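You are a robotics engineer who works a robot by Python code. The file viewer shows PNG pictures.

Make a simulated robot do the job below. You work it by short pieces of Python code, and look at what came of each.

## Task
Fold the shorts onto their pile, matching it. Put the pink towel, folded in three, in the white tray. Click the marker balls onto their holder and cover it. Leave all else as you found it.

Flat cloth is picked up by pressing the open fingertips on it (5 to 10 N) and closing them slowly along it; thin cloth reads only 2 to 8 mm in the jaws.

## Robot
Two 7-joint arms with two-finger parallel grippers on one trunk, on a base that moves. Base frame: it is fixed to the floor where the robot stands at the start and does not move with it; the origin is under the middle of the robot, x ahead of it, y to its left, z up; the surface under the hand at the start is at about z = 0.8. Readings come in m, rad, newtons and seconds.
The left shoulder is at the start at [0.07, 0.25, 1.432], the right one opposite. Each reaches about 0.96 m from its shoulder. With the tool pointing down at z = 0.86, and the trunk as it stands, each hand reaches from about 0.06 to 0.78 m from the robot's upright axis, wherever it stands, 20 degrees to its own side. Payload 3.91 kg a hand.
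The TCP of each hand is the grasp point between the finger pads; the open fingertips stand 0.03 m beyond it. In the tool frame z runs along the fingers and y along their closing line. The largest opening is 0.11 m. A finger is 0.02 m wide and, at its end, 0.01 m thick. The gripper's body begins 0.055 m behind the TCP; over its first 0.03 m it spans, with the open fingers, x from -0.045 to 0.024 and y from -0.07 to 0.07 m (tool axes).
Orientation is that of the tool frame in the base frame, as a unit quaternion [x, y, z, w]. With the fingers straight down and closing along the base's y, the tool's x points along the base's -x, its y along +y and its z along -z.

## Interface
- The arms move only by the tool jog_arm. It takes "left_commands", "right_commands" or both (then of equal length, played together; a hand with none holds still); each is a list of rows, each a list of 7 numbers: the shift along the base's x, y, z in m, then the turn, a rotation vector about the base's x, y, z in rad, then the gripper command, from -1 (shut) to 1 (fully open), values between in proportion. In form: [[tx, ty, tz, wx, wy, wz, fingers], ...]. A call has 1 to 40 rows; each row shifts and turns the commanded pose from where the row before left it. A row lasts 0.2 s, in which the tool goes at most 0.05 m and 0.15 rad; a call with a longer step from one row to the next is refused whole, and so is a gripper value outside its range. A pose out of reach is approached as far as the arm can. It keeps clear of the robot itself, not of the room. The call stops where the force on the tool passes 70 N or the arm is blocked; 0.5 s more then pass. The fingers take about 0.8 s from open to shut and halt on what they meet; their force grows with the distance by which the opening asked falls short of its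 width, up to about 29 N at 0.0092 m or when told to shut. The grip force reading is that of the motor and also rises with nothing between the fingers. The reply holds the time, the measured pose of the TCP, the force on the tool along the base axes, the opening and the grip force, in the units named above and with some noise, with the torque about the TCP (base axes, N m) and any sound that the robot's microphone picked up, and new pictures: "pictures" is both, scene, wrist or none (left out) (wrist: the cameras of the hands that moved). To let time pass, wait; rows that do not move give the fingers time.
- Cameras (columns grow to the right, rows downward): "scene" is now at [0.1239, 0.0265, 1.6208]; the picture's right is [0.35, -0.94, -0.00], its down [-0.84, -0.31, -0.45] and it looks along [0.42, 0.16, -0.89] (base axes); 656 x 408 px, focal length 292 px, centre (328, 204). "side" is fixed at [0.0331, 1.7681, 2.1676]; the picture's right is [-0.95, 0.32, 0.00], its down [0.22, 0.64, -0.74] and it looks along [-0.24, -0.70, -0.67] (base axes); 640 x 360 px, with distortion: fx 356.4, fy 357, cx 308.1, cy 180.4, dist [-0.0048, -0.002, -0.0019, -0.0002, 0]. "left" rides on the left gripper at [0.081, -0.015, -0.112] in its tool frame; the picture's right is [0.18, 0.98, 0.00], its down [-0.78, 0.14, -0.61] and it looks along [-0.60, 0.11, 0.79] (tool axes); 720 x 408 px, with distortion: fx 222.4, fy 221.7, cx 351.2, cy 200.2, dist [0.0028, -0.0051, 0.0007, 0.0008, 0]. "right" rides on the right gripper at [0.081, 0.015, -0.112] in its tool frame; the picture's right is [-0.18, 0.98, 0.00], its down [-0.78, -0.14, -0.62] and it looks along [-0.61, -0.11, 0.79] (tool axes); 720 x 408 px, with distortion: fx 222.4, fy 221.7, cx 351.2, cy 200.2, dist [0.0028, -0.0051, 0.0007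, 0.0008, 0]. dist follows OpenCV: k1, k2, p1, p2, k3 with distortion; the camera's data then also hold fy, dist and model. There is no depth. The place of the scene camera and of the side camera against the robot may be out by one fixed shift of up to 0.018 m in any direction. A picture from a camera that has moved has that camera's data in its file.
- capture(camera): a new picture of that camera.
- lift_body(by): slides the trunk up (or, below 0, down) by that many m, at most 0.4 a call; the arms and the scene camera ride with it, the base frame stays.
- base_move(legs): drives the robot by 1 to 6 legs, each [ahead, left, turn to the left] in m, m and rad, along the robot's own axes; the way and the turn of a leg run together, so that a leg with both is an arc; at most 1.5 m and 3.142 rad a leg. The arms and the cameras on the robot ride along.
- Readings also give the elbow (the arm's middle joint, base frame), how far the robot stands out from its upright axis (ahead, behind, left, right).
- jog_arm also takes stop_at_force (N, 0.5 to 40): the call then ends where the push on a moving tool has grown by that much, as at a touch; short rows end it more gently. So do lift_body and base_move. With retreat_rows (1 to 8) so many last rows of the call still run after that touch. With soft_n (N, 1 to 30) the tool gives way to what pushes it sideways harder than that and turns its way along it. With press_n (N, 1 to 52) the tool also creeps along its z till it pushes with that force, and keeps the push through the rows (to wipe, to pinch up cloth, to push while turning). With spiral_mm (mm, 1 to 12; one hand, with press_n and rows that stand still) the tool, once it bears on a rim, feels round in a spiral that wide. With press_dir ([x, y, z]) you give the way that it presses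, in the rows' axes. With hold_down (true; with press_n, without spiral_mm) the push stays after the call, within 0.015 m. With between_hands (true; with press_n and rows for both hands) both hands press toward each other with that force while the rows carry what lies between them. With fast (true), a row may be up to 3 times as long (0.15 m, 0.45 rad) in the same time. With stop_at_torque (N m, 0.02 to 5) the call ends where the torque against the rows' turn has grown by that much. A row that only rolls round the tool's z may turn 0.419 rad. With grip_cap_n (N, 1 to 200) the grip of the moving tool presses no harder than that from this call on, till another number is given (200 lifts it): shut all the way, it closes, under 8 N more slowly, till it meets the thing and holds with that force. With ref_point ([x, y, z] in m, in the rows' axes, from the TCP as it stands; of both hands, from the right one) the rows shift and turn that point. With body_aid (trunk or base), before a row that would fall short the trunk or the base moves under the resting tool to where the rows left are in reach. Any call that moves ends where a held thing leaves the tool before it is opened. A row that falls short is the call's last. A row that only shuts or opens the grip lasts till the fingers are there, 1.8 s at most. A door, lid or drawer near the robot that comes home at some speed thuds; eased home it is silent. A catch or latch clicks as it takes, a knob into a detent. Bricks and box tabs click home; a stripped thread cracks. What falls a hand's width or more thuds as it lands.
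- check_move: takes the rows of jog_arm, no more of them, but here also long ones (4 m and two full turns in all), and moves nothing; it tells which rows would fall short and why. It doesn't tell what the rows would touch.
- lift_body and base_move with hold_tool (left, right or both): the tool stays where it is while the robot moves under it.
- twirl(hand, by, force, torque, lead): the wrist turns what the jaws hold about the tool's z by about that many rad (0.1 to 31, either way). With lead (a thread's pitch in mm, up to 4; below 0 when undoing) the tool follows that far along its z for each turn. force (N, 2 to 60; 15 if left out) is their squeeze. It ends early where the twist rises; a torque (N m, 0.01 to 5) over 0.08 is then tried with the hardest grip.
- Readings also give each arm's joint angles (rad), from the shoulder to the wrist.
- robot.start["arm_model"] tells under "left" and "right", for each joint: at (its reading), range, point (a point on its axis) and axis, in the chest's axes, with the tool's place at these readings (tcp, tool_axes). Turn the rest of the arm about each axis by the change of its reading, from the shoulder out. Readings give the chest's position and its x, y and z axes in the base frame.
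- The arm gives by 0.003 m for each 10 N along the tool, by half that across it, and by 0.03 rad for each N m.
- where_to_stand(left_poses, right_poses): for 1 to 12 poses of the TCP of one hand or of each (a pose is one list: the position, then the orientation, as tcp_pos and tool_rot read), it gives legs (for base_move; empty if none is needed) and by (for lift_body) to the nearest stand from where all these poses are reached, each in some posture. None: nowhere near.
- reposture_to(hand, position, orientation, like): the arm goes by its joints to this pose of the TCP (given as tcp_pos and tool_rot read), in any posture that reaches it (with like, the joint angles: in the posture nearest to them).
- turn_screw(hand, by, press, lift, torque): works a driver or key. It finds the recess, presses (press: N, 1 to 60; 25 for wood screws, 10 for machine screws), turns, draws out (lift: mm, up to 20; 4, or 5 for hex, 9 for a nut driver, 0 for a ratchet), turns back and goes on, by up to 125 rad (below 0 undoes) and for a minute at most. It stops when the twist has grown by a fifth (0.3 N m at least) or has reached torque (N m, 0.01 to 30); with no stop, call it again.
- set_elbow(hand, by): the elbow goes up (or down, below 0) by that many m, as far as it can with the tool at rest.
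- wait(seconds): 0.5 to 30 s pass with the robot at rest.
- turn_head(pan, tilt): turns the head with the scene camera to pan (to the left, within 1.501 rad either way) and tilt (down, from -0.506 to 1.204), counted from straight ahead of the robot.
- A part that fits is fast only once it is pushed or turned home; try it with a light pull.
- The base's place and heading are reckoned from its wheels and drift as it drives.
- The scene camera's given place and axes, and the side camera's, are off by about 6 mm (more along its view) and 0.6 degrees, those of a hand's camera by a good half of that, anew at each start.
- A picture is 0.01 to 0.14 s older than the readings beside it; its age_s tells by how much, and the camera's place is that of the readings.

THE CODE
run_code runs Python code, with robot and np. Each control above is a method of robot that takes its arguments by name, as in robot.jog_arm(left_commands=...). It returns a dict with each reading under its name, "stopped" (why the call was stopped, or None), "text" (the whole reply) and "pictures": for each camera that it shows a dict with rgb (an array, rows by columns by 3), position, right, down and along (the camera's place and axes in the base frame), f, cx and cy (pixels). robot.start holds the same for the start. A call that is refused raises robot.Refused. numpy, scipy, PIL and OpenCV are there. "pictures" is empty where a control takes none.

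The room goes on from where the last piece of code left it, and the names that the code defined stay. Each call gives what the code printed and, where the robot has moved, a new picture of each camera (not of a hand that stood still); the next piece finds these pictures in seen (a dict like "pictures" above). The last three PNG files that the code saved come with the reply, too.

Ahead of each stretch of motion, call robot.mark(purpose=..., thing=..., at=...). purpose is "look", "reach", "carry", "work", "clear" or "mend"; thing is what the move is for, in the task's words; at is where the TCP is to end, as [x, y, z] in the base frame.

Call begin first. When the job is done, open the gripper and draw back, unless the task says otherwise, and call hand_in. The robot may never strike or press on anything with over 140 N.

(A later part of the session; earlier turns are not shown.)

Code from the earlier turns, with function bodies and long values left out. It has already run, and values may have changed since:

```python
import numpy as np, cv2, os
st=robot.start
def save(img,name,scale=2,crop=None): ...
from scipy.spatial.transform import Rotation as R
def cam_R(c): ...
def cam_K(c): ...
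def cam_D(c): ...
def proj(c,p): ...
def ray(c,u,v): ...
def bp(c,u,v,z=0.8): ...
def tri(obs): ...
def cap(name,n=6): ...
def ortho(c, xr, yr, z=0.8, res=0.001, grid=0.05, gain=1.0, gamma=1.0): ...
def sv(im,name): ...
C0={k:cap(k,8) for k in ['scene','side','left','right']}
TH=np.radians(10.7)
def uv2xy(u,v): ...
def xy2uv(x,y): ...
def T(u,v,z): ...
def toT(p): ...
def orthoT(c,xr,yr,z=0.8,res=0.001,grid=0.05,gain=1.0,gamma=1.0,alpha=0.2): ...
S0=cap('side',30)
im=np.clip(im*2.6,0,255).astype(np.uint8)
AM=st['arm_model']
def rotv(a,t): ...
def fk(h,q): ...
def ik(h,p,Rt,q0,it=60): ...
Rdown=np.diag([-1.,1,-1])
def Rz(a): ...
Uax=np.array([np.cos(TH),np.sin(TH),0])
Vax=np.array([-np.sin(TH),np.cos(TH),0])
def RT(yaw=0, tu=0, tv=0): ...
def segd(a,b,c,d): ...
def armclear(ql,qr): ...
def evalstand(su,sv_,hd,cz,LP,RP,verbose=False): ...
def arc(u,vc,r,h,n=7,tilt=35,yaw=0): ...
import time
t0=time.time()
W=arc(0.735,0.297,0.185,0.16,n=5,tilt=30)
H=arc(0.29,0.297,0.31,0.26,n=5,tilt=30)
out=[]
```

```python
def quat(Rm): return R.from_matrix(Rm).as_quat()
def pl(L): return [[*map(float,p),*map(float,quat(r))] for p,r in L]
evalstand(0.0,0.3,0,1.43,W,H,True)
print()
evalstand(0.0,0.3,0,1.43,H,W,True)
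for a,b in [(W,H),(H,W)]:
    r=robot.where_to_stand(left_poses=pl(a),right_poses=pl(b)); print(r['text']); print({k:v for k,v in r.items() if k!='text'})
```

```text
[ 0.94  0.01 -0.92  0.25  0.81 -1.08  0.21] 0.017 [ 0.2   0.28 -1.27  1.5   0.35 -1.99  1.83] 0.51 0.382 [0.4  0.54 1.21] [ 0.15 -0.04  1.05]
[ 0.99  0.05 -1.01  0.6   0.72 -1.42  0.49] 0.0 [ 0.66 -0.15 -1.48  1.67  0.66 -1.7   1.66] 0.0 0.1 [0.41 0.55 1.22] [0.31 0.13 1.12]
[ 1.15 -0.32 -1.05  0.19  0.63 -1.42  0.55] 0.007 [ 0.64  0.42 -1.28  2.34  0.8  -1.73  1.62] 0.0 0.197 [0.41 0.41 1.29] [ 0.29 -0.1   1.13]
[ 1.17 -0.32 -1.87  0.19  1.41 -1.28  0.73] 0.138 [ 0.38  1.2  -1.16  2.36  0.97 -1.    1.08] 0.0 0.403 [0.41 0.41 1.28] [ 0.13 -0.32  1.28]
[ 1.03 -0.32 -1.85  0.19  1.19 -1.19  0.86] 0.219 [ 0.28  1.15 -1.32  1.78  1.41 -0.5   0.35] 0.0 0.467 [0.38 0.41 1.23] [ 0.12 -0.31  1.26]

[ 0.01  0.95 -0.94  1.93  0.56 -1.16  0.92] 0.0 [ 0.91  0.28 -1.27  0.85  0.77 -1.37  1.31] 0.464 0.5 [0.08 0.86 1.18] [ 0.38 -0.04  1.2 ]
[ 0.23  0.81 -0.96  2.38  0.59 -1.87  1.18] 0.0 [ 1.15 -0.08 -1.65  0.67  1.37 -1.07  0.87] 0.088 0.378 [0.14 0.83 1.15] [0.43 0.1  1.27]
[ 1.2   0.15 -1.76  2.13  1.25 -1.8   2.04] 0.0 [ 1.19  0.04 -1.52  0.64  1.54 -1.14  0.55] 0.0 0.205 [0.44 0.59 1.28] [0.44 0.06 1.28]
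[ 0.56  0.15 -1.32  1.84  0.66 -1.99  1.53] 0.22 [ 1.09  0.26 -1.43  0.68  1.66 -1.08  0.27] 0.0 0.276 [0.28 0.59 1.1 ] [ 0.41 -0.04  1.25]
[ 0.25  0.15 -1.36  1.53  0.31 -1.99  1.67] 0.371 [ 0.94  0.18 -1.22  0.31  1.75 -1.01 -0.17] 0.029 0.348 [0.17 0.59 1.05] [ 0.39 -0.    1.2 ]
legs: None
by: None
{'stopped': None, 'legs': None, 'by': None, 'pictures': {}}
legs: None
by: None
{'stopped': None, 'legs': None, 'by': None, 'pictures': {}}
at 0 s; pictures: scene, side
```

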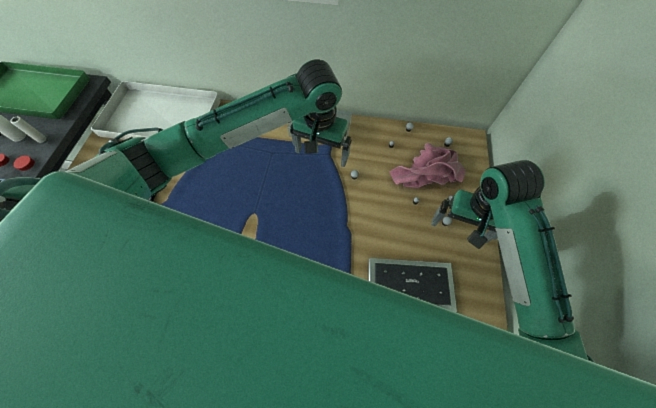

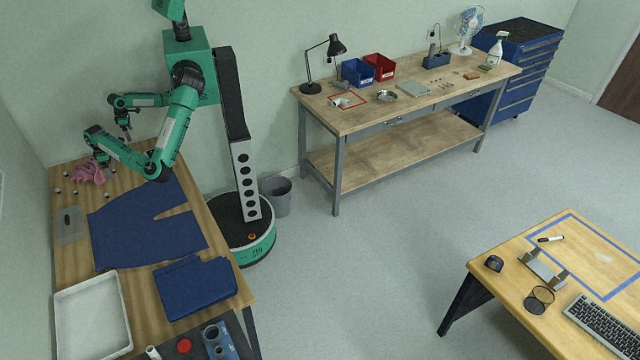

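```python
LO={h:np.array(AM[h]['range'])[:,0] for h in AM};HI={h:np.array(AM[h]['range'])[:,1] for h in AM}
def ik2(h,p,Rt,q0,it=40):
    q=np.array(q0,float);lo,hi=LO[h],HI[h];mid=(lo+hi)/2;half=(hi-lo)/2
    for k in range(it):
        tp,Rc,pts,axs=fk(h,q)
        e=np.r_[p-tp,0.3*R.from_matrix(Rt@Rc.T).as_rotvec()]
        J=np.r_[np.cross(axs,tp-pts).T,0.3*axs.T]
        s=(q-mid)/half;g=-0.3*s**7
        act=np.zeros(7,bool)
        for _ in range(3):
            Jm=J*(~act);Jp=Jm.T@np.linalg.inv(Jm@Jm.T+1e-4*np.eye(6))
            dq=Jp@e+((np.eye(7)-Jp@Jm)@(g*(~act)) if k<it-8 else 0)
            na=((q+dq<lo+.02)&(dq<0))|((q+dq>hi-.02)&(dq>0))
            if not (na&~act).any():break
            act|=na
        if np.linalg.norm(e)<3e-4 and np.abs(dq).max()<0.01: break
        dq*=min(1,0.3/(np.abs(dq).max()+1e-9));q=np.clip(q+dq,lo+.02,hi-.02)
    return q,np.linalg.norm(e)
QS=[np.array([0.63,0.63,-0.86,1.85,0.89,-1.78,0.87]),np.array([1.0,0.3,-1.6,1.5,1.3,-1.5,1.0]),np.array([1.4,0.0,-2.0,1.3,1.6,-1.5,1.5])]
def ikm(h,p,Rt):
    best=None
    for q0 in QS:
        q,e=ik2(h,p,Rt,q0)
        if best is None or e<best[1]: best=(q,e)
        if e<1e-3:break
    return best
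def evalstand(su,sv_,hd,cz,LP,RP,verbose=False):
    c=T(su,sv_,cz);Rb=Rz(TH+np.radians(hd));worst=0;cl=9;mg=9
    for (pl_,Rl),(pr,Rr) in zip(LP,RP):
        ql,e1=ikm('left',Rb.T@(pl_-c),Rb.T@Rl);qr,e2=ikm('right',Rb.T@(pr-c),Rb.T@Rr)
        worst=max(worst,e1,e2);k=armclear(ql,qr);cl=min(cl,k)
        mg=min(mg,(ql-LO['left']).min(),(HI['left']-ql).min(),(qr-LO['right']).min(),(HI['right']-qr).min())
        if verbose: print(np.round(ql,2),round(e1,3),np.round(qr,2),round(e2,3),round(k,3),np.round(toT(Rb@fk('left',ql)[2][3]+c),2),np.round(toT(Rb@fk('right',qr)[2][3]+c),2))
        elif worst>0.01: break
    return worst,cl,mg
W=arc(0.735,0.297,0.185,0.16,n=3,tilt=25);H=arc(0.29,0.297,0.31,0.26,n=3,tilt=25)
t0=time.time();out=[]
for su in [0.0,0.07]:
  for cz in [1.43,1.33,1.25]:
    for sv_ in [0.45,0.55,0.65,0.75]:
      for hd in [-30,-45,-60]:
        out.append((*evalstand(su,sv_,hd,cz,W,H),'Lfar',su,sv_,hd,cz))
        out.append((*evalstand(su,0.594-sv_,-hd,cz,H,W),'Rfar',su,round(0.594-sv_,2),-hd,cz))
out.sort()
for o in out[:25]: print(np.round(o[:3],3),o[3:])
print(time.time()-t0)
```

```text
[0.    0.287 0.07 ] ('Rfar', 0.07, 0.04, 60, 1.33)
[0.    0.259 0.022] ('Rfar', 0.07, 0.04, 60, 1.25)
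[0.    0.233 0.022] ('Lfar', 0.07, 0.55, -60, 1.25)
[0.    0.306 0.058] ('Lfar', 0.07, 0.45, -60, 1.43)
[0.    0.269 0.062] ('Lfar', 0.07, 0.45, -60, 1.33)
[0.002 0.322 0.07 ] ('Rfar', 0.07, 0.04, 60, 1.43)
[0.006 0.268 0.041] ('Lfar', 0.07, 0.45, -45, 1.33)
[0.011 0.436 0.098] ('Rfar', 0.07, 0.04, 45, 1.33)
[0.014 0.321 0.18 ] ('Lfar', 0.0, 0.75, -60, 1.43)
[0.021 0.302 0.128] ('Lfar', 0.07, 0.55, -60, 1.33)
[0.023 0.419 0.265] ('Rfar', 0.0, 0.14, 30, 1.25)
[0.024 0.301 0.213] ('Lfar', 0.07, 0.65, -30, 1.43)
[0.027 0.432 0.265] ('Rfar', 0.0, 0.04, 45, 1.25)
[0.028 0.448 0.315] ('Rfar', 0.07, -0.06, 60, 1.33)
[0.034 0.234 0.296] ('Lfar', 0.0, 0.65, -30, 1.25)
[0.037 0.338 0.365] ('Lfar', 0.07, 0.75, -45, 1.43)
[0.041 0.278 0.352] ('Lfar', 0.0, 0.75, -45, 1.25)
[0.042 0.443 0.382] ('Rfar', 0.0, -0.06, 60, 1.25)
[0.048 0.438 0.427] ('Rfar', 0.0, 0.04, 60, 1.43)
[0.052 0.433 0.565] ('Rfar', 0.0, 0.14, 45, 1.43)
[0.057 0.247 0.327] ('Lfar', 0.0, 0.65, -30, 1.33)
[0.063 0.44  0.317] ('Rfar', 0.07, 0.04, 30, 1.25)
[0.063 0.287 0.363] ('Lfar', 0.0, 0.75, -45, 1.33)
[0.064 0.227 0.114] ('Lfar', 0.07, 0.55, -45, 1.25)
[0.064 0.427 0.465] ('Rfar', 0.0, 0.14, 30, 1.33)
6.9166882038116455
at 0 s; pictures: none, as the robot has not moved
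```

```python
rp=np.array(st['right_tcp_pos']);lp=np.array(st['left_tcp_pos'])
for x in [0.24,0.32,0.5,0.68]:
    rows=[[x-rp[0],-0.1-rp[1],0.83-rp[2],0,0,0,1]]+[[0,0.05,0,0,0,0,1]]*9
    lrows=[[0.6-lp[0],0.6-lp[1],0.0,0,0,0,1]]+[[0,0,0,0,0,0,1]]*9
    r=robot.check_move(right_commands=rows,left_commands=lrows); print(x,r['text'][:900]); print()
print(r.keys())
sd=S0
for nm,(u,v),z in [('col front-left foot',(244.5,222),0.3),('col rear-left foot',(262,219),0.3),('leg top',(243,308),0.76)]:
    print(nm,bp(sd,u,v,z).round(3),toT(bp(sd,u,v,z)).round(3))
save(S0['rgb'],'a.png',4,(120,0,320,360))
```

```text
0.24 right hand would fall short: row 8, 9, 10 (row 8: the arm would meet the robot's body; short by 0.039 m and 0.0 rad; no clear posture reaches the last pose from here; it does with the base 0.0 m ahead and 0.2 to the left; with body_aid the robot looks for a place from which the rows are in reach)

0.32 right hand would fall short: row 8, 9, 10 (row 8: the arm would meet the robot's body; short by 0.03 m and 0.0 rad; no clear posture reaches the last pose from here; it does with the base 0.0 m ahead and 0.1 to the left and the trunk moved by -0.15; with body_aid the robot looks for a place from which the rows are in reach)

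0.5 right hand would fall short: row 7, 8, 9, 10 (row 7: the arm would meet the robot's body; short by 0.01 m and 0.0 rad; no clear posture reaches the last pose from here; it does with the base 0.141 m ahead and 0.141 to the left; with body_aid the robot looks for a place from which the rows are in reach)

0.68 right hand would fall short: row 3, 4, 5, 6, 7, 8, 9, 10 (row 3: the arm is stretched; short by 0.011 m and 0.0 rad; no clear posture reaches the last pose from here; it does with the base 0.212 m ahead and 0.212 to the left; with body_aid the robot looks for a place from which the rows are in reach)

dict_keys(['stopped', 'text', 'right hand would fall short', 'pictures'])
col front-left foot [-0.078  0.083  0.3  ] [-0.061  0.096  0.3  ]
col rear-left foot [-0.199  0.095  0.3  ] [-0.178  0.13   0.3  ]
leg top [0.051 0.969 0.76 ] [0.23  0.943 0.76 ]
at 0 s; pictures: scene, side, a.png
```

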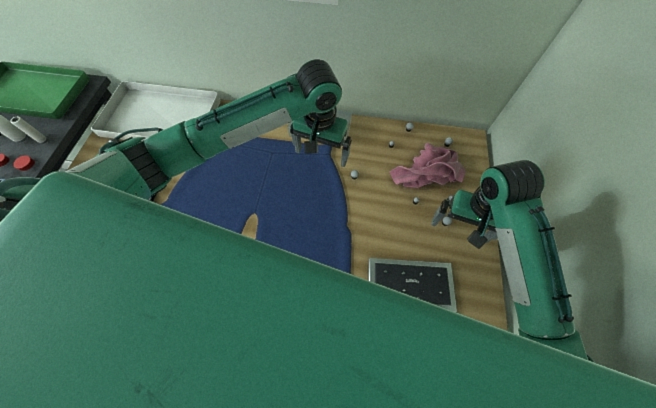

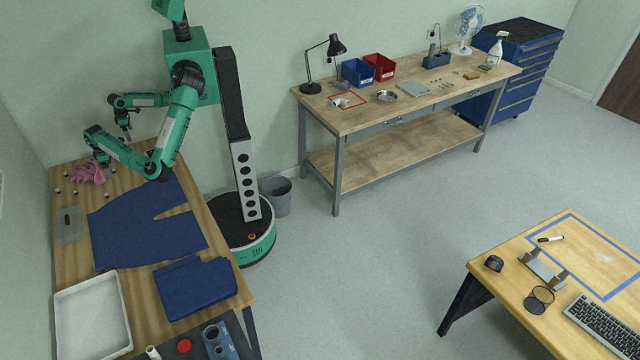

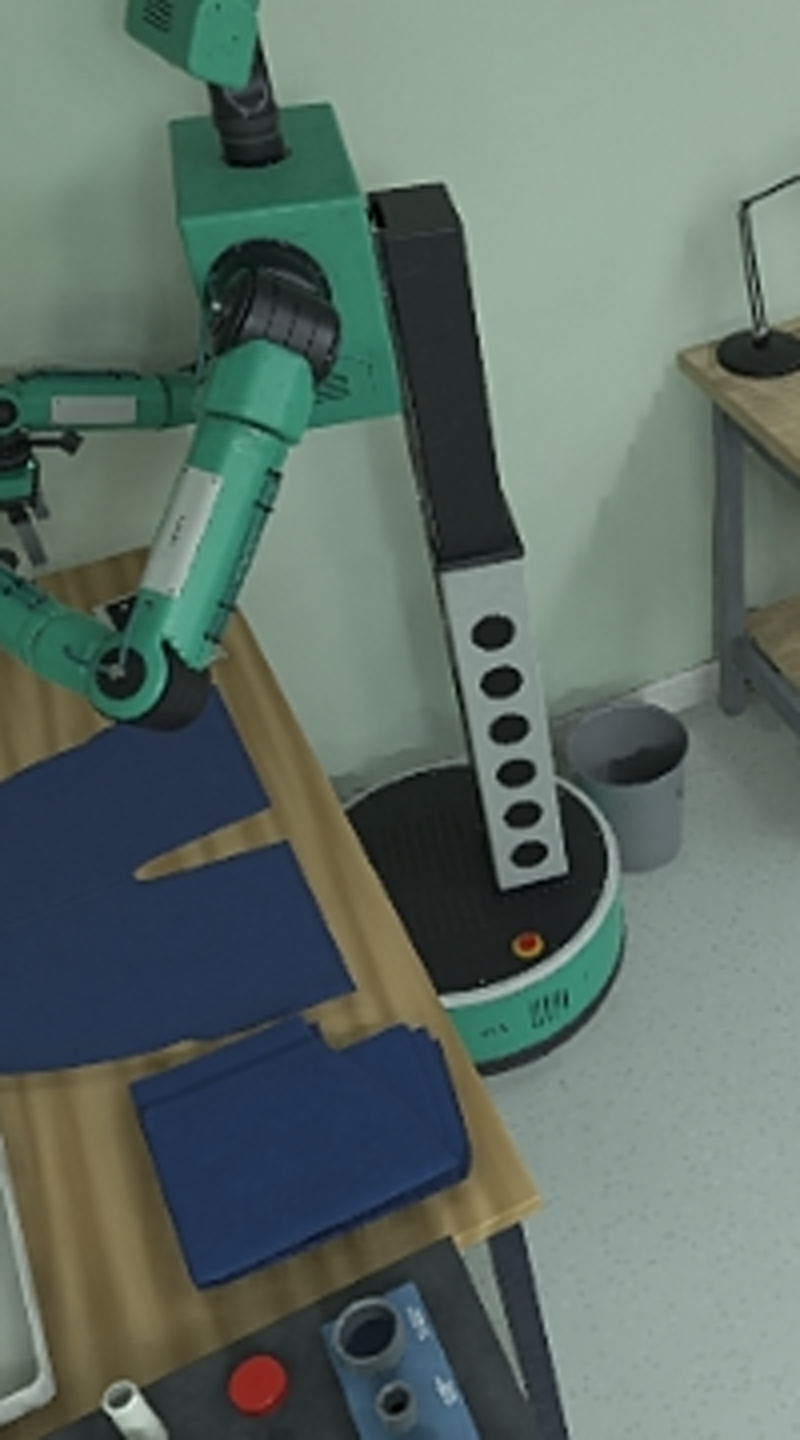

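```python
S=dict(st)   # latest readings
def upd(r):
    for k,v in r.items():
        if k not in('pictures','text'): S[k]=v
    return r
def pose(h): return np.array(S[h+'_tcp_pos'],float),R.from_quat(S[h+'_tool_rot']).as_matrix()
def gcmd(gap): return float(np.clip(gap/0.055-1,-1,1))
def longrows(h,wps):
    p,Rm=pose(h);rows=[]
    for w in wps:
        rows.append([*map(float,w[0]-p),*map(float,R.from_matrix(w[1]@Rm.T).as_rotvec()),1.0]);p,Rm=w[0],w[1]
    return rows
def torel(stand,wps,dz=0):
    su,sv_,hd=stand;c=T(su,sv_,0);Rb=Rz(TH+np.radians(hd))
    bx,by,bh=S['robot x, y, heading'];Rn=Rz(bh)
    return [(Rn@Rb.T@(w[0]-c)+[bx,by,-dz],Rn@Rb.T@w[1]) for w in wps]
def dry(L=None,Rr=None):
    kw={}
    if L: kw['left_commands']=longrows('left',L)
    if Rr: kw['right_commands']=longrows('right',Rr)
    return robot.check_move(**kw)['text']
vc=0.297
for (s1,s2,dz) in [((0.07,0.48,-10.7),(0.07,0.22,-10.7),-0.08),((0.07,0.52,-20),(0.07,0.26,-20),-0.08),((0.05,0.53,-20),(0.05,0.27,-20),-0.12),((0.09,0.52,-20),(0.09,0.26,-20),-0.03)]:
    L=torel(s1,[(T(0.735,0.48,0.95),RT()),(T(0.735,0.48,0.83),RT()),(T(0.735,vc+0.13,0.95),RT(0,10,-10))],dz)+torel(s2,[(T(0.735,vc-0.185,0.85),RT(0,25,-20)),(T(0.735,vc-0.2,0.93),RT(0,20,-20))],dz)
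    Rr=torel(s1,[(T(0.29,0.6,0.95),RT()),(T(0.29,0.6,0.83),RT()),(T(0.29,vc+0.13,1.04),RT(0,10))],dz)+torel(s2,[(T(0.29,vc-0.31,0.85),RT(0,25)),(T(0.29,vc-0.33,0.93),RT(0,20))],dz)
    print(s1,s2,dz,dry(L,Rr)[:700]);print()
sc=C0['scene']
for nm,a,b in [('red cap',(184.4,345.6),(23.3,162.3)),('pipe top',(150.2,348.5),(15.3,119.5)),('tray nl',(133,348),(92.5,128.5)),('tray fr',(54.5,294.5),(216,92)),('crotch',(153.8,218.5),(254,213.5))]:
    p,e=tri([(S0,*a),(sc,*b)]);print(nm,toT(p).round(3),e)
```

```text
(0.07, 0.48, -10.7) (0.07, 0.22, -10.7) -0.08 right hand would fall short: row 3, 4 (row 3: the arm would meet the robot's body; short by 0.048 m and 0.035 rad; another posture of the arm reaches the last pose; with body_aid the robot looks for a place from which the rows are in reach)

(0.07, 0.52, -20) (0.07, 0.26, -20) -0.08 right hand would fall short: row 1, 3 (row 1: the arm would meet the robot's body; short by 0.018 m and 0.017 rad; another posture of the arm reaches the last pose; with body_aid the robot looks for a place from which the rows are in reach)

(0.05, 0.53, -20) (0.05, 0.27, -20) -0.12 right hand would fall short: row 3, 4 (row 3: the arm would meet the robot's body; short by 0.091 m and 0.07 rad; another posture of the arm reaches the last pose; with body_aid the robot looks for a place from which the rows are in reach)

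(0.09, 0.52, -20) (0.09, 0.26, -20) -0.03 every row is in reach

red cap [0.48  1.032 0.863] [[-0.3, 0.1], [-0.1, 0.3]]
pipe top [0.574 1.033 0.951] [[-0.3, 0.1], [-0.1, 0.3]]
tray nl [0.657 0.928 0.83 ] [[-2.2, 0.2], [-1.0, 1.9]]
tray fr [0.89  0.555 0.844] [[-0.4, -0.0], [-0.2, 0.4]]
crotch [0.451 0.291 0.809] [[-1.0, 0.0], [-0.6, 1.4]]
at 0 s; pictures: scene, side
```

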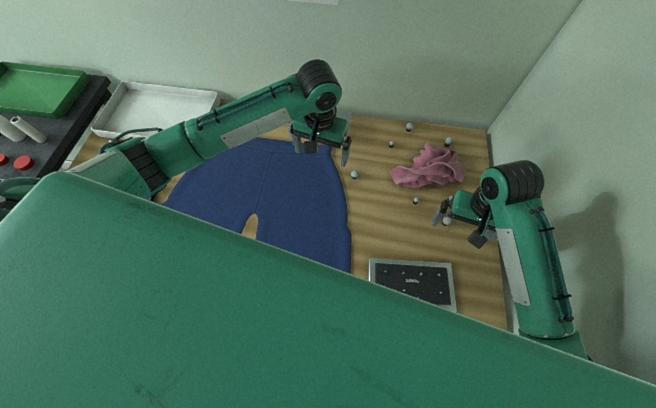

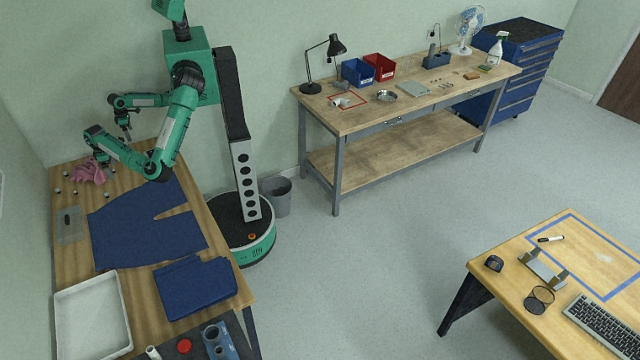

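```python
for (s1,s2,dz) in [((0.10,0.52,-20),(0.10,0.25,-20),0),((0.11,0.53,-22),(0.11,0.26,-22),0),((0.10,0.53,-25),(0.10,0.27,-25),0)]:
    L=torel(s1,[(T(0.735,0.48,0.93),RT()),(T(0.735,0.48,0.825),RT()),(T(0.735,vc+0.135,0.95),RT(0,10,-10))],dz)+torel(s2,[(T(0.735,vc-0.19,0.85),RT(0,25,-20)),(T(0.735,vc-0.21,0.93),RT(0,20,-20)),(T(0.49,0.31,0.93),RT(-90)),(T(0.49,0.31,0.83),RT(-90)),(T(0.49,0.31,1.13),RT(-90))],dz)
    Rr=torel(s1,[(T(0.29,0.6,0.93),RT()),(T(0.29,0.6,0.825),RT()),(T(0.29,vc+0.135,1.04),RT(0,10))],dz)+torel(s2,[(T(0.29,vc-0.31,0.85),RT(0,25)),(T(0.29,vc-0.33,0.93),RT(0,20)),(T(0.49,0.03,0.93),RT(90)),(T(0.49,0.03,0.83),RT(90)),(T(0.49,0.03,1.13),RT(90))],dz)
    print(s1,s2,dz,dry(L,Rr)[:700]);print()
print(rotv(Vax,np.radians(-20))@[0,0,-1])
```

```text
(0.1, 0.52, -20) (0.1, 0.25, -20) 0 every row is in reach

(0.11, 0.53, -22) (0.11, 0.26, -22) 0 every row is in reach

(0.1, 0.53, -25) (0.1, 0.27, -25) 0 every row is in reach

[ 0.33607337  0.06350172 -0.93969262]
at 0 s; pictures: scene, side
```

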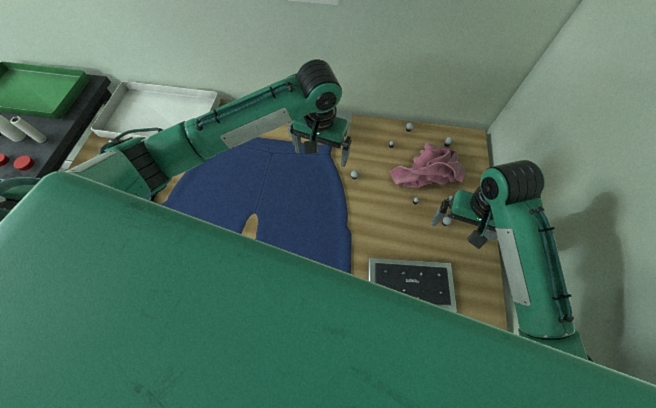

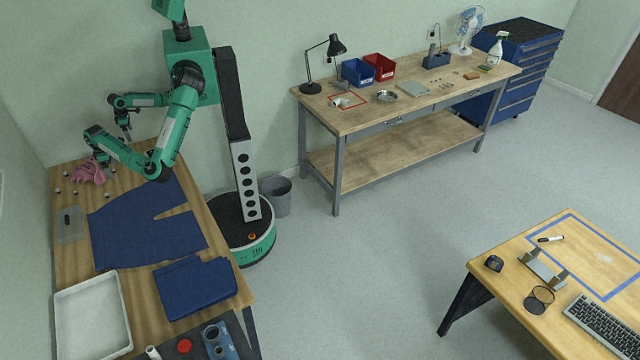

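```python
def leg_to(cur,tgt):
    bx,by,bh=cur;tx,ty,th=tgt
    d=Rz(bh).T@np.array([tx-bx,ty-by,0]);t=(th-bh+np.pi)%(2*np.pi)-np.pi
    if abs(t)>1e-4:
        V=np.array([[np.sin(t)/t,-(1-np.cos(t))/t],[(1-np.cos(t))/t,np.sin(t)/t]]);a=np.linalg.solve(V,d[:2])
    else: a=d[:2]
    return [float(a[0]),float(a[1]),float(t)]
def standxy(s): return (*uv2xy(s[0],s[1]),TH+np.radians(s[2]))
def drive(*stands,**kw):
    cur=S['robot x, y, heading'];legs=[]
    for s in stands:
        t=standxy(s);legs.append(leg_to(cur,t));cur=t
    r=upd(robot.base_move(legs=legs,**kw));rep(r);return r
def tilts(Rm):
    z=Rm[:,2];y=Rm[:,1]
    return np.round([np.degrees(np.arctan2(-y@Uax,y@Vax)),np.degrees(np.arcsin(z@Vax)),-np.degrees(np.arcsin(z@Uax))],1)
def rep(r=None):
    bx,by,bh=S['robot x, y, heading']
    print('t',S['clock'],'stopped',S.get('stopped'),'base',xy2uv(bx,by).round(3),round(np.degrees(bh-TH),1),'chest z',S['chest position'][2])
    for h in ['left','right']:
        p,Rm=pose(h);print('  ',h,toT(p).round(4),tilts(Rm),'gap',S[h+'_finger_gap'],'gf',S[h+'_grip_force'],'F',toT(np.array(S[h+'_contact_force'])).round(1))
    if r is not None:
        known=('clock','left_','right_','trunk travel','robot x','stands out','chest ','head pan')
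        ex=[l for l in r['text'].split('\n') if l.strip() and not l.startswith(known)]
        if ex: print('   extra:',ex)
robot.mark(purpose='reach',thing='shorts',at=[float(x) for x in T(0.735,0.48,0.93)])
r=drive((0.10,0.52,-20))
```

```text
t 3.2 stopped None base [0.099 0.524] -19.7 chest z 1.4315
   left [0.6649 0.537  1.0442] [-19.9   0.1   0.2] gap 0.11 gf 0.0 F [-0.  -0.1 -0.3]
   right [0.4858 0.2076 1.0011] [-20.1   0.3   0.3] gap 0.11 gf 0.2 F [-0.6  0.4  0. ]
at 3 s; pictures: scene, right, left, side
```

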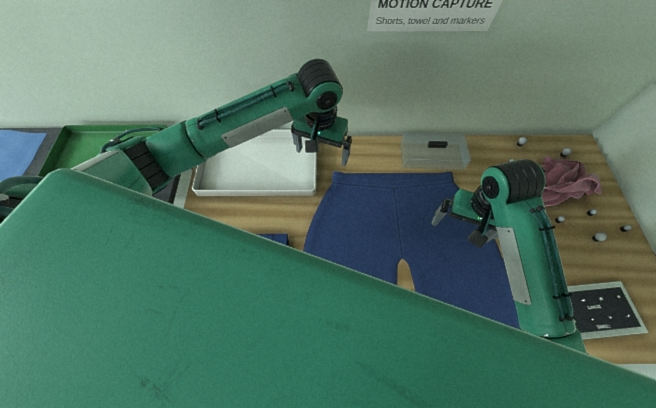

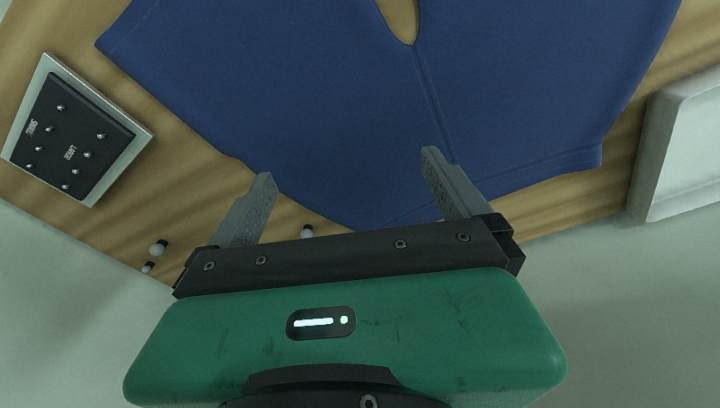

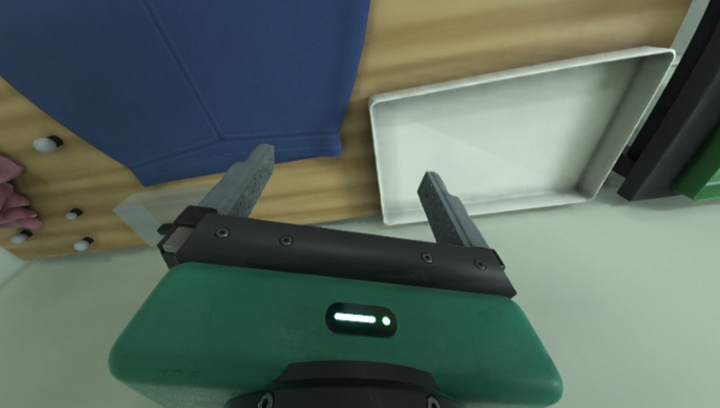

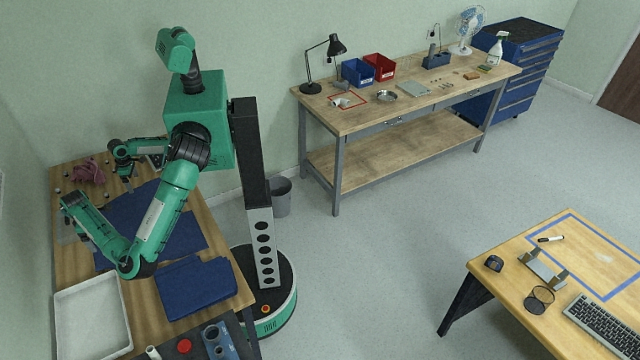

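```python
C1={k:cap(k,6) for k in ['scene','side','left','right']}
sv(orthoT(C1['scene'],(0.15,0.95),(-0.5,1.05),gamma=0.7),'a.png')
sv(orthoT(C1['left'],(0.15,0.95),(-0.5,1.05),gamma=0.7),'b.png')
sv(orthoT(C1['right'],(0.15,0.95),(-0.5,1.05),gamma=0.7),'c.png')
```

```text
at 3 s; pictures: a.png, b.png, c.png
```

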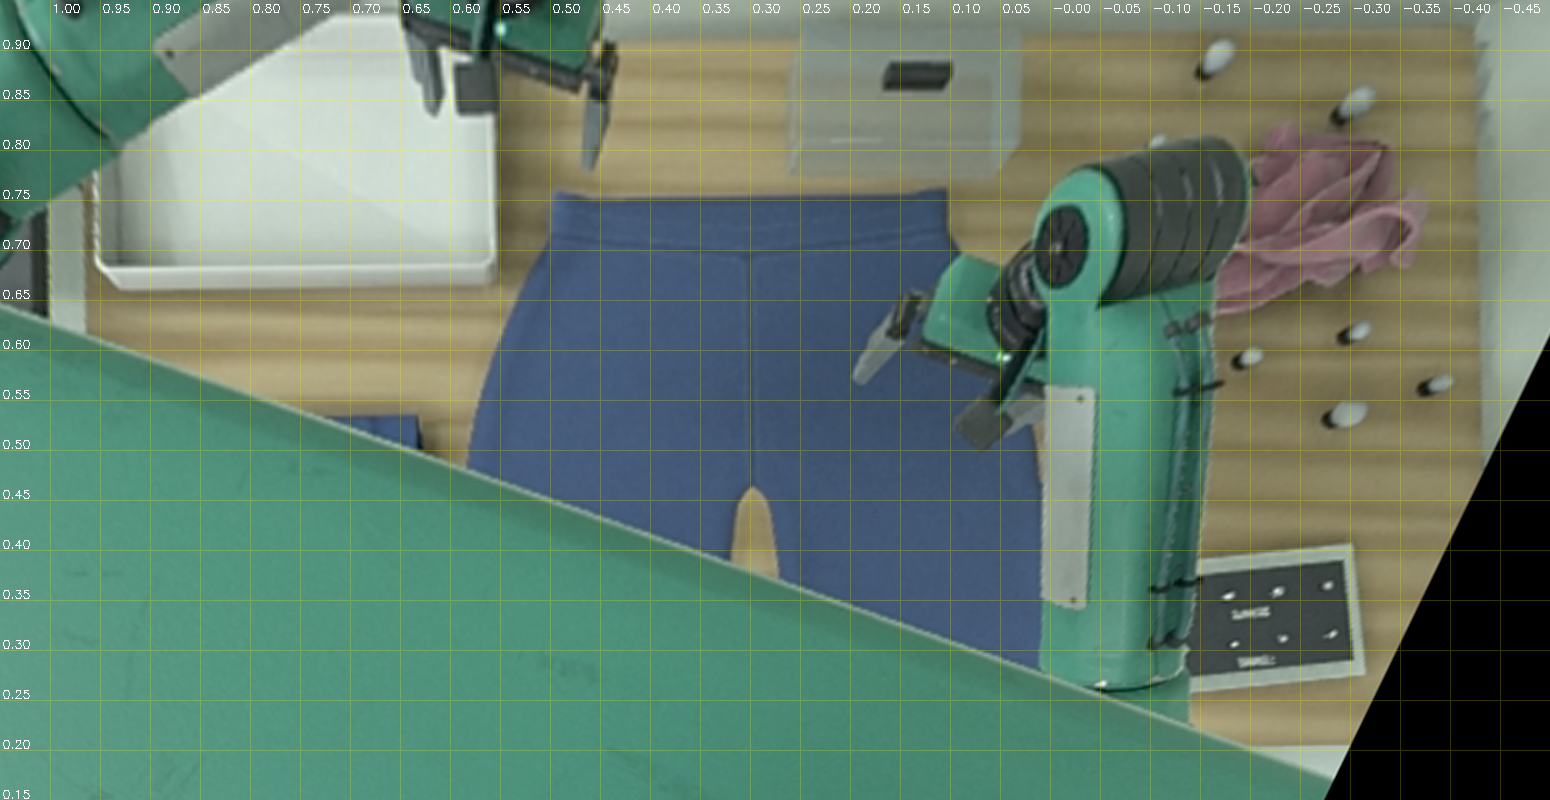

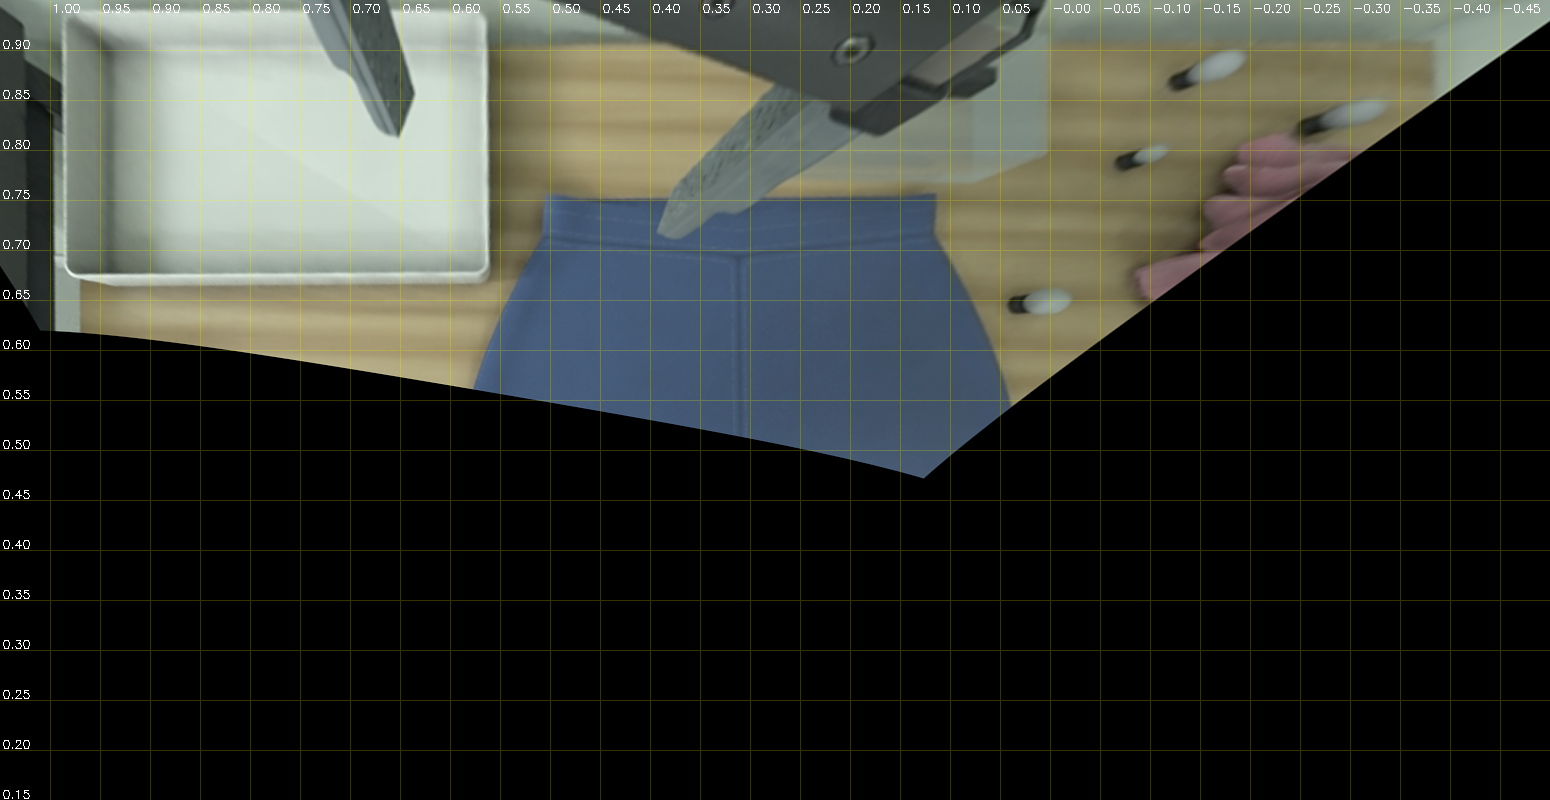

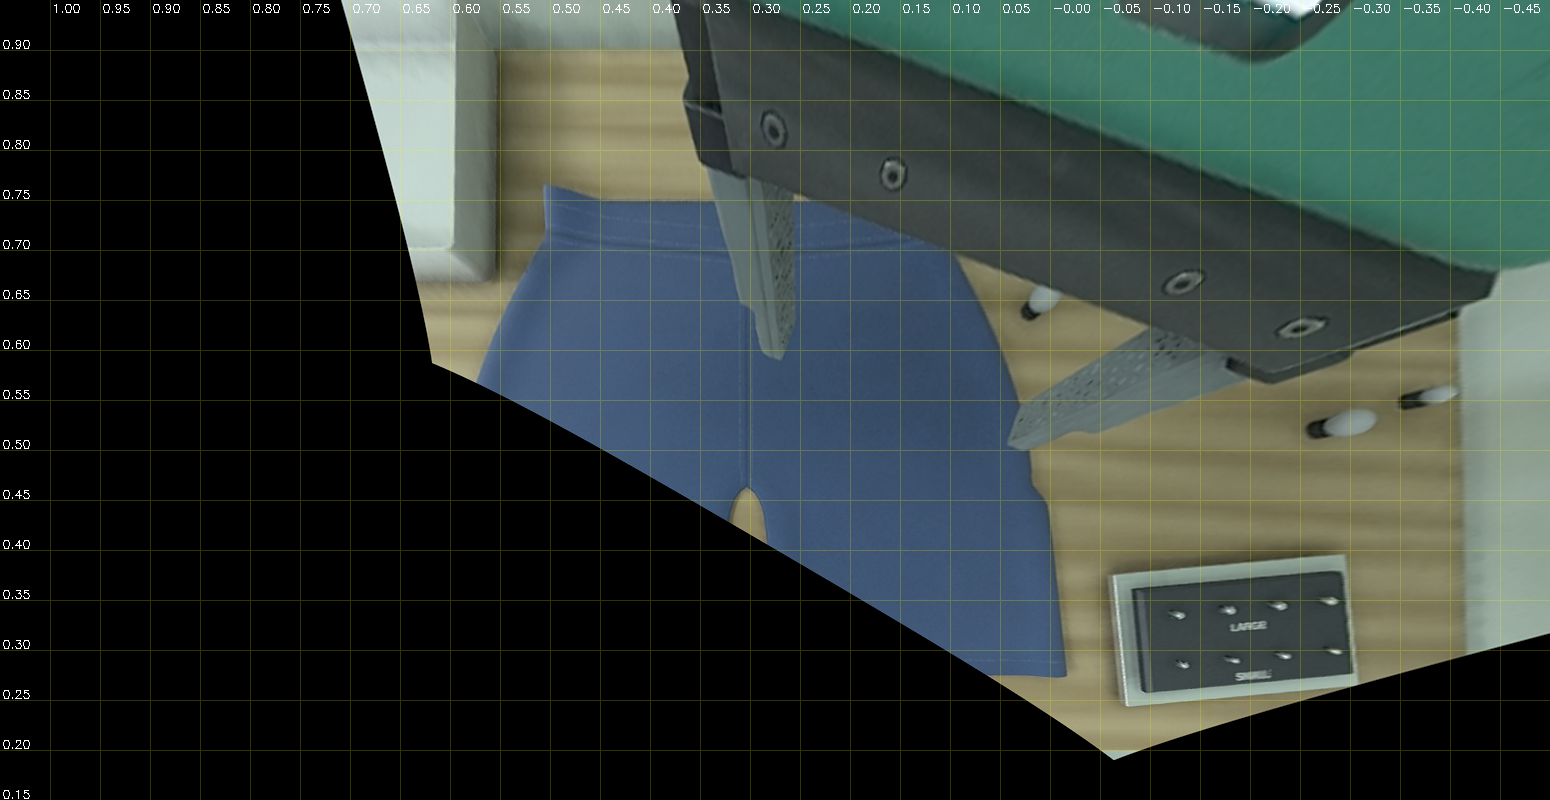

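```python
from scipy.spatial.transform import Slerp
G={'left':1.0,'right':1.0}   # last gripper command
def mkrows(paths,v=0.22,w=0.65,n=None,ramp=2,hold=0,smooth=0.0):
    # paths: {hand:[(pos,Rot,gripcmd or None),...]}; shared timing
    K=len(next(iter(paths.values())));full={}
    for h,wp in paths.items():
        p,Rm=pose(h);g=G[h];L=[(p,Rm,g)]
        for x in wp:
            g=g if (len(x)<3 or x[2] is None) else x[2]
            L.append((np.array(x[0],float),x[1],g))
        full[h]=L
    dur=[max(max(np.linalg.norm(L[i+1][0]-L[i][0])/v,R.from_matrix(L[i+1][1]@L[i][1].T).magnitude()/w,1e-3) for L in full.values()) for i in range(K)]
    tk=np.r_[0,np.cumsum(dur)]
    if n is None: n=int(np.ceil(tk[-1]/0.2+ramp))
    while True:
        wts=np.array([min(1,(i+1)/(ramp+1),(n-i)/(ramp+1)) for i in range(n)]);ts=np.r_[0,np.cumsum(wts)]/wts.sum()*tk[-1];ts[-1]=tk[-1]
        out={};ok=True
        for h,L in full.items():
            Pm=np.array([x[0] for x in L]);f=lambda t:np.stack([np.interp(t,tk,Pm[:,j]) for j in range(3)],1)
            if smooth>0:
                hw=np.minimum(smooth,np.minimum(ts,tk[-1]-ts));ps=np.mean([f(ts+a*hw) for a in np.linspace(-1,1,9)],0)
            else: ps=f(ts)
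            rs=Slerp(tk,R.from_matrix([x[1] for x in L]))(np.clip(ts,0,tk[-1]));gs=np.interp(ts,tk,[x[2] for x in L])
            rows=[[*map(float,ps[i+1]-ps[i]),*map(float,(rs[i+1]*rs[i].inv()).as_rotvec()),float(np.clip(gs[i+1],-1,1))] for i in range(n)]
            a=np.array(rows)
            if np.linalg.norm(a[:,:3],axis=1).max()>0.0495 or np.linalg.norm(a[:,3:6],axis=1).max()>0.149: ok=False
            out[h]=rows+[[0,0,0,0,0,0,rows[-1][6]]]*hold
        if ok: return out
        n+=1
def jog(rows,check=True,quiet=False,**kw):
    a={h+'_commands':r_ for h,r_ in rows.items()}
    if check:
        t=robot.check_move(**a)['text']
        if 'every row is in reach' not in t:
            print('CHECK:',t);raise RuntimeError('not in reach')
    r=upd(robot.jog_arm(**a,**kw))
    for h,r_ in rows.items(): G[h]=r_[-1][6]
    if not quiet: rep(r)
    return r
def move(L=None,Rr=None,v=0.22,w=0.65,n=None,ramp=2,hold=0,smooth=0.25,**kw):
    paths={}
    if L: paths['left']=L
    if Rr: paths['right']=Rr
    return jog(mkrows(paths,v,w,n,ramp,hold,smooth),**kw)
def mark(purpose,thing,at): robot.mark(purpose=purpose,thing=thing,at=[float(x) for x in at])
mark('reach','shorts',T(0.725,0.497,0.83))
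r=move(L=[(T(0.725,0.497,0.885),RT(),gcmd(0.045))],Rr=[(T(0.30,0.612,0.885),RT(),gcmd(0.045))])
```

```text
t 7.0 stopped None base [0.099 0.523] -19.7 chest z 1.4312
   left [0.7239 0.4978 0.8859] [0.1 0.  0.1] gap 0.0439 gf 0.1 F [ 0.1 -0.  -0.1]
   right [0.3001 0.6133 0.8857] [0.2 0.1 0.1] gap 0.0439 gf 0.1 F [-0.4 -0.2 -0.2]
   extra: ["left joints allow a turn about the tool's z of: [4.189, -2.443]", "right joints allow a turn about the tool's z of: [0.524, -4.887]"]
at 7 s; pictures: scene, right, left, side
```

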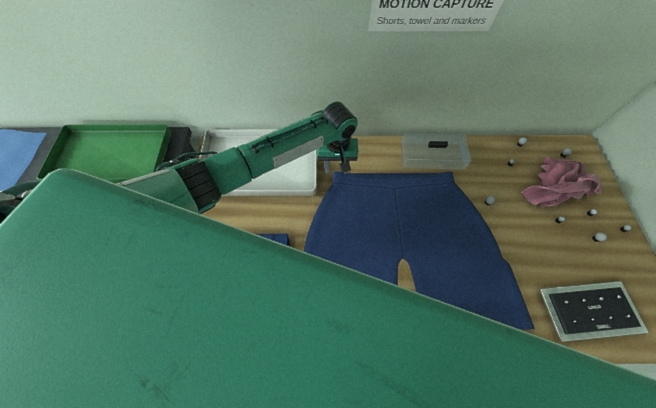

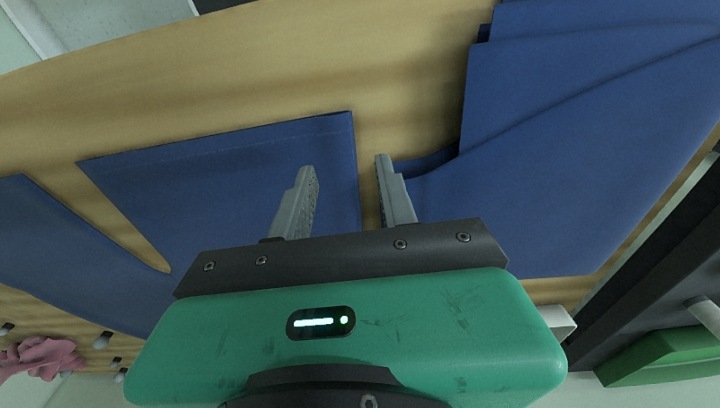

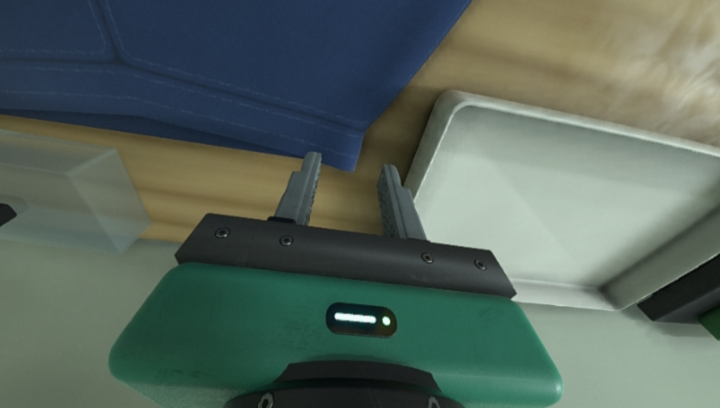

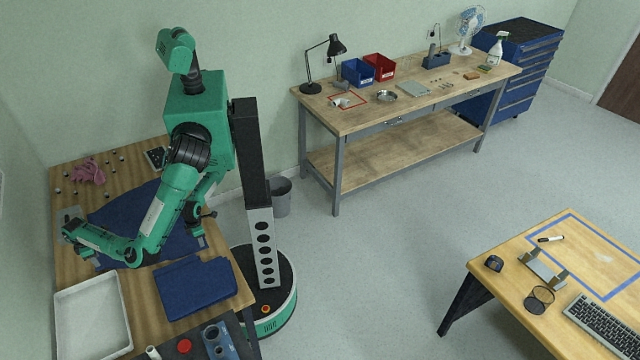

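```python
C2={k:cap(k,6) for k in ['scene','side','left','right']}
def br(im,g=0.6): return np.clip(255*(im/255.)**g,0,255).astype(np.uint8)
save(br(C2['right']['rgb']),'a.png',3,(240,0,720,300))
sv(orthoT(C2['right'],(0.15,0.6),(0.25,1.0),gamma=0.6,res=0.0005,grid=0.02,alpha=0.12),'b.png')
sv(orthoT(C2['left'],(0.6,0.85),(0.25,0.65),gamma=0.6,res=0.0004,grid=0.02,alpha=0.12),'c.png')
```

```text
at 7 s; pictures: a.png, b.png, c.png
```

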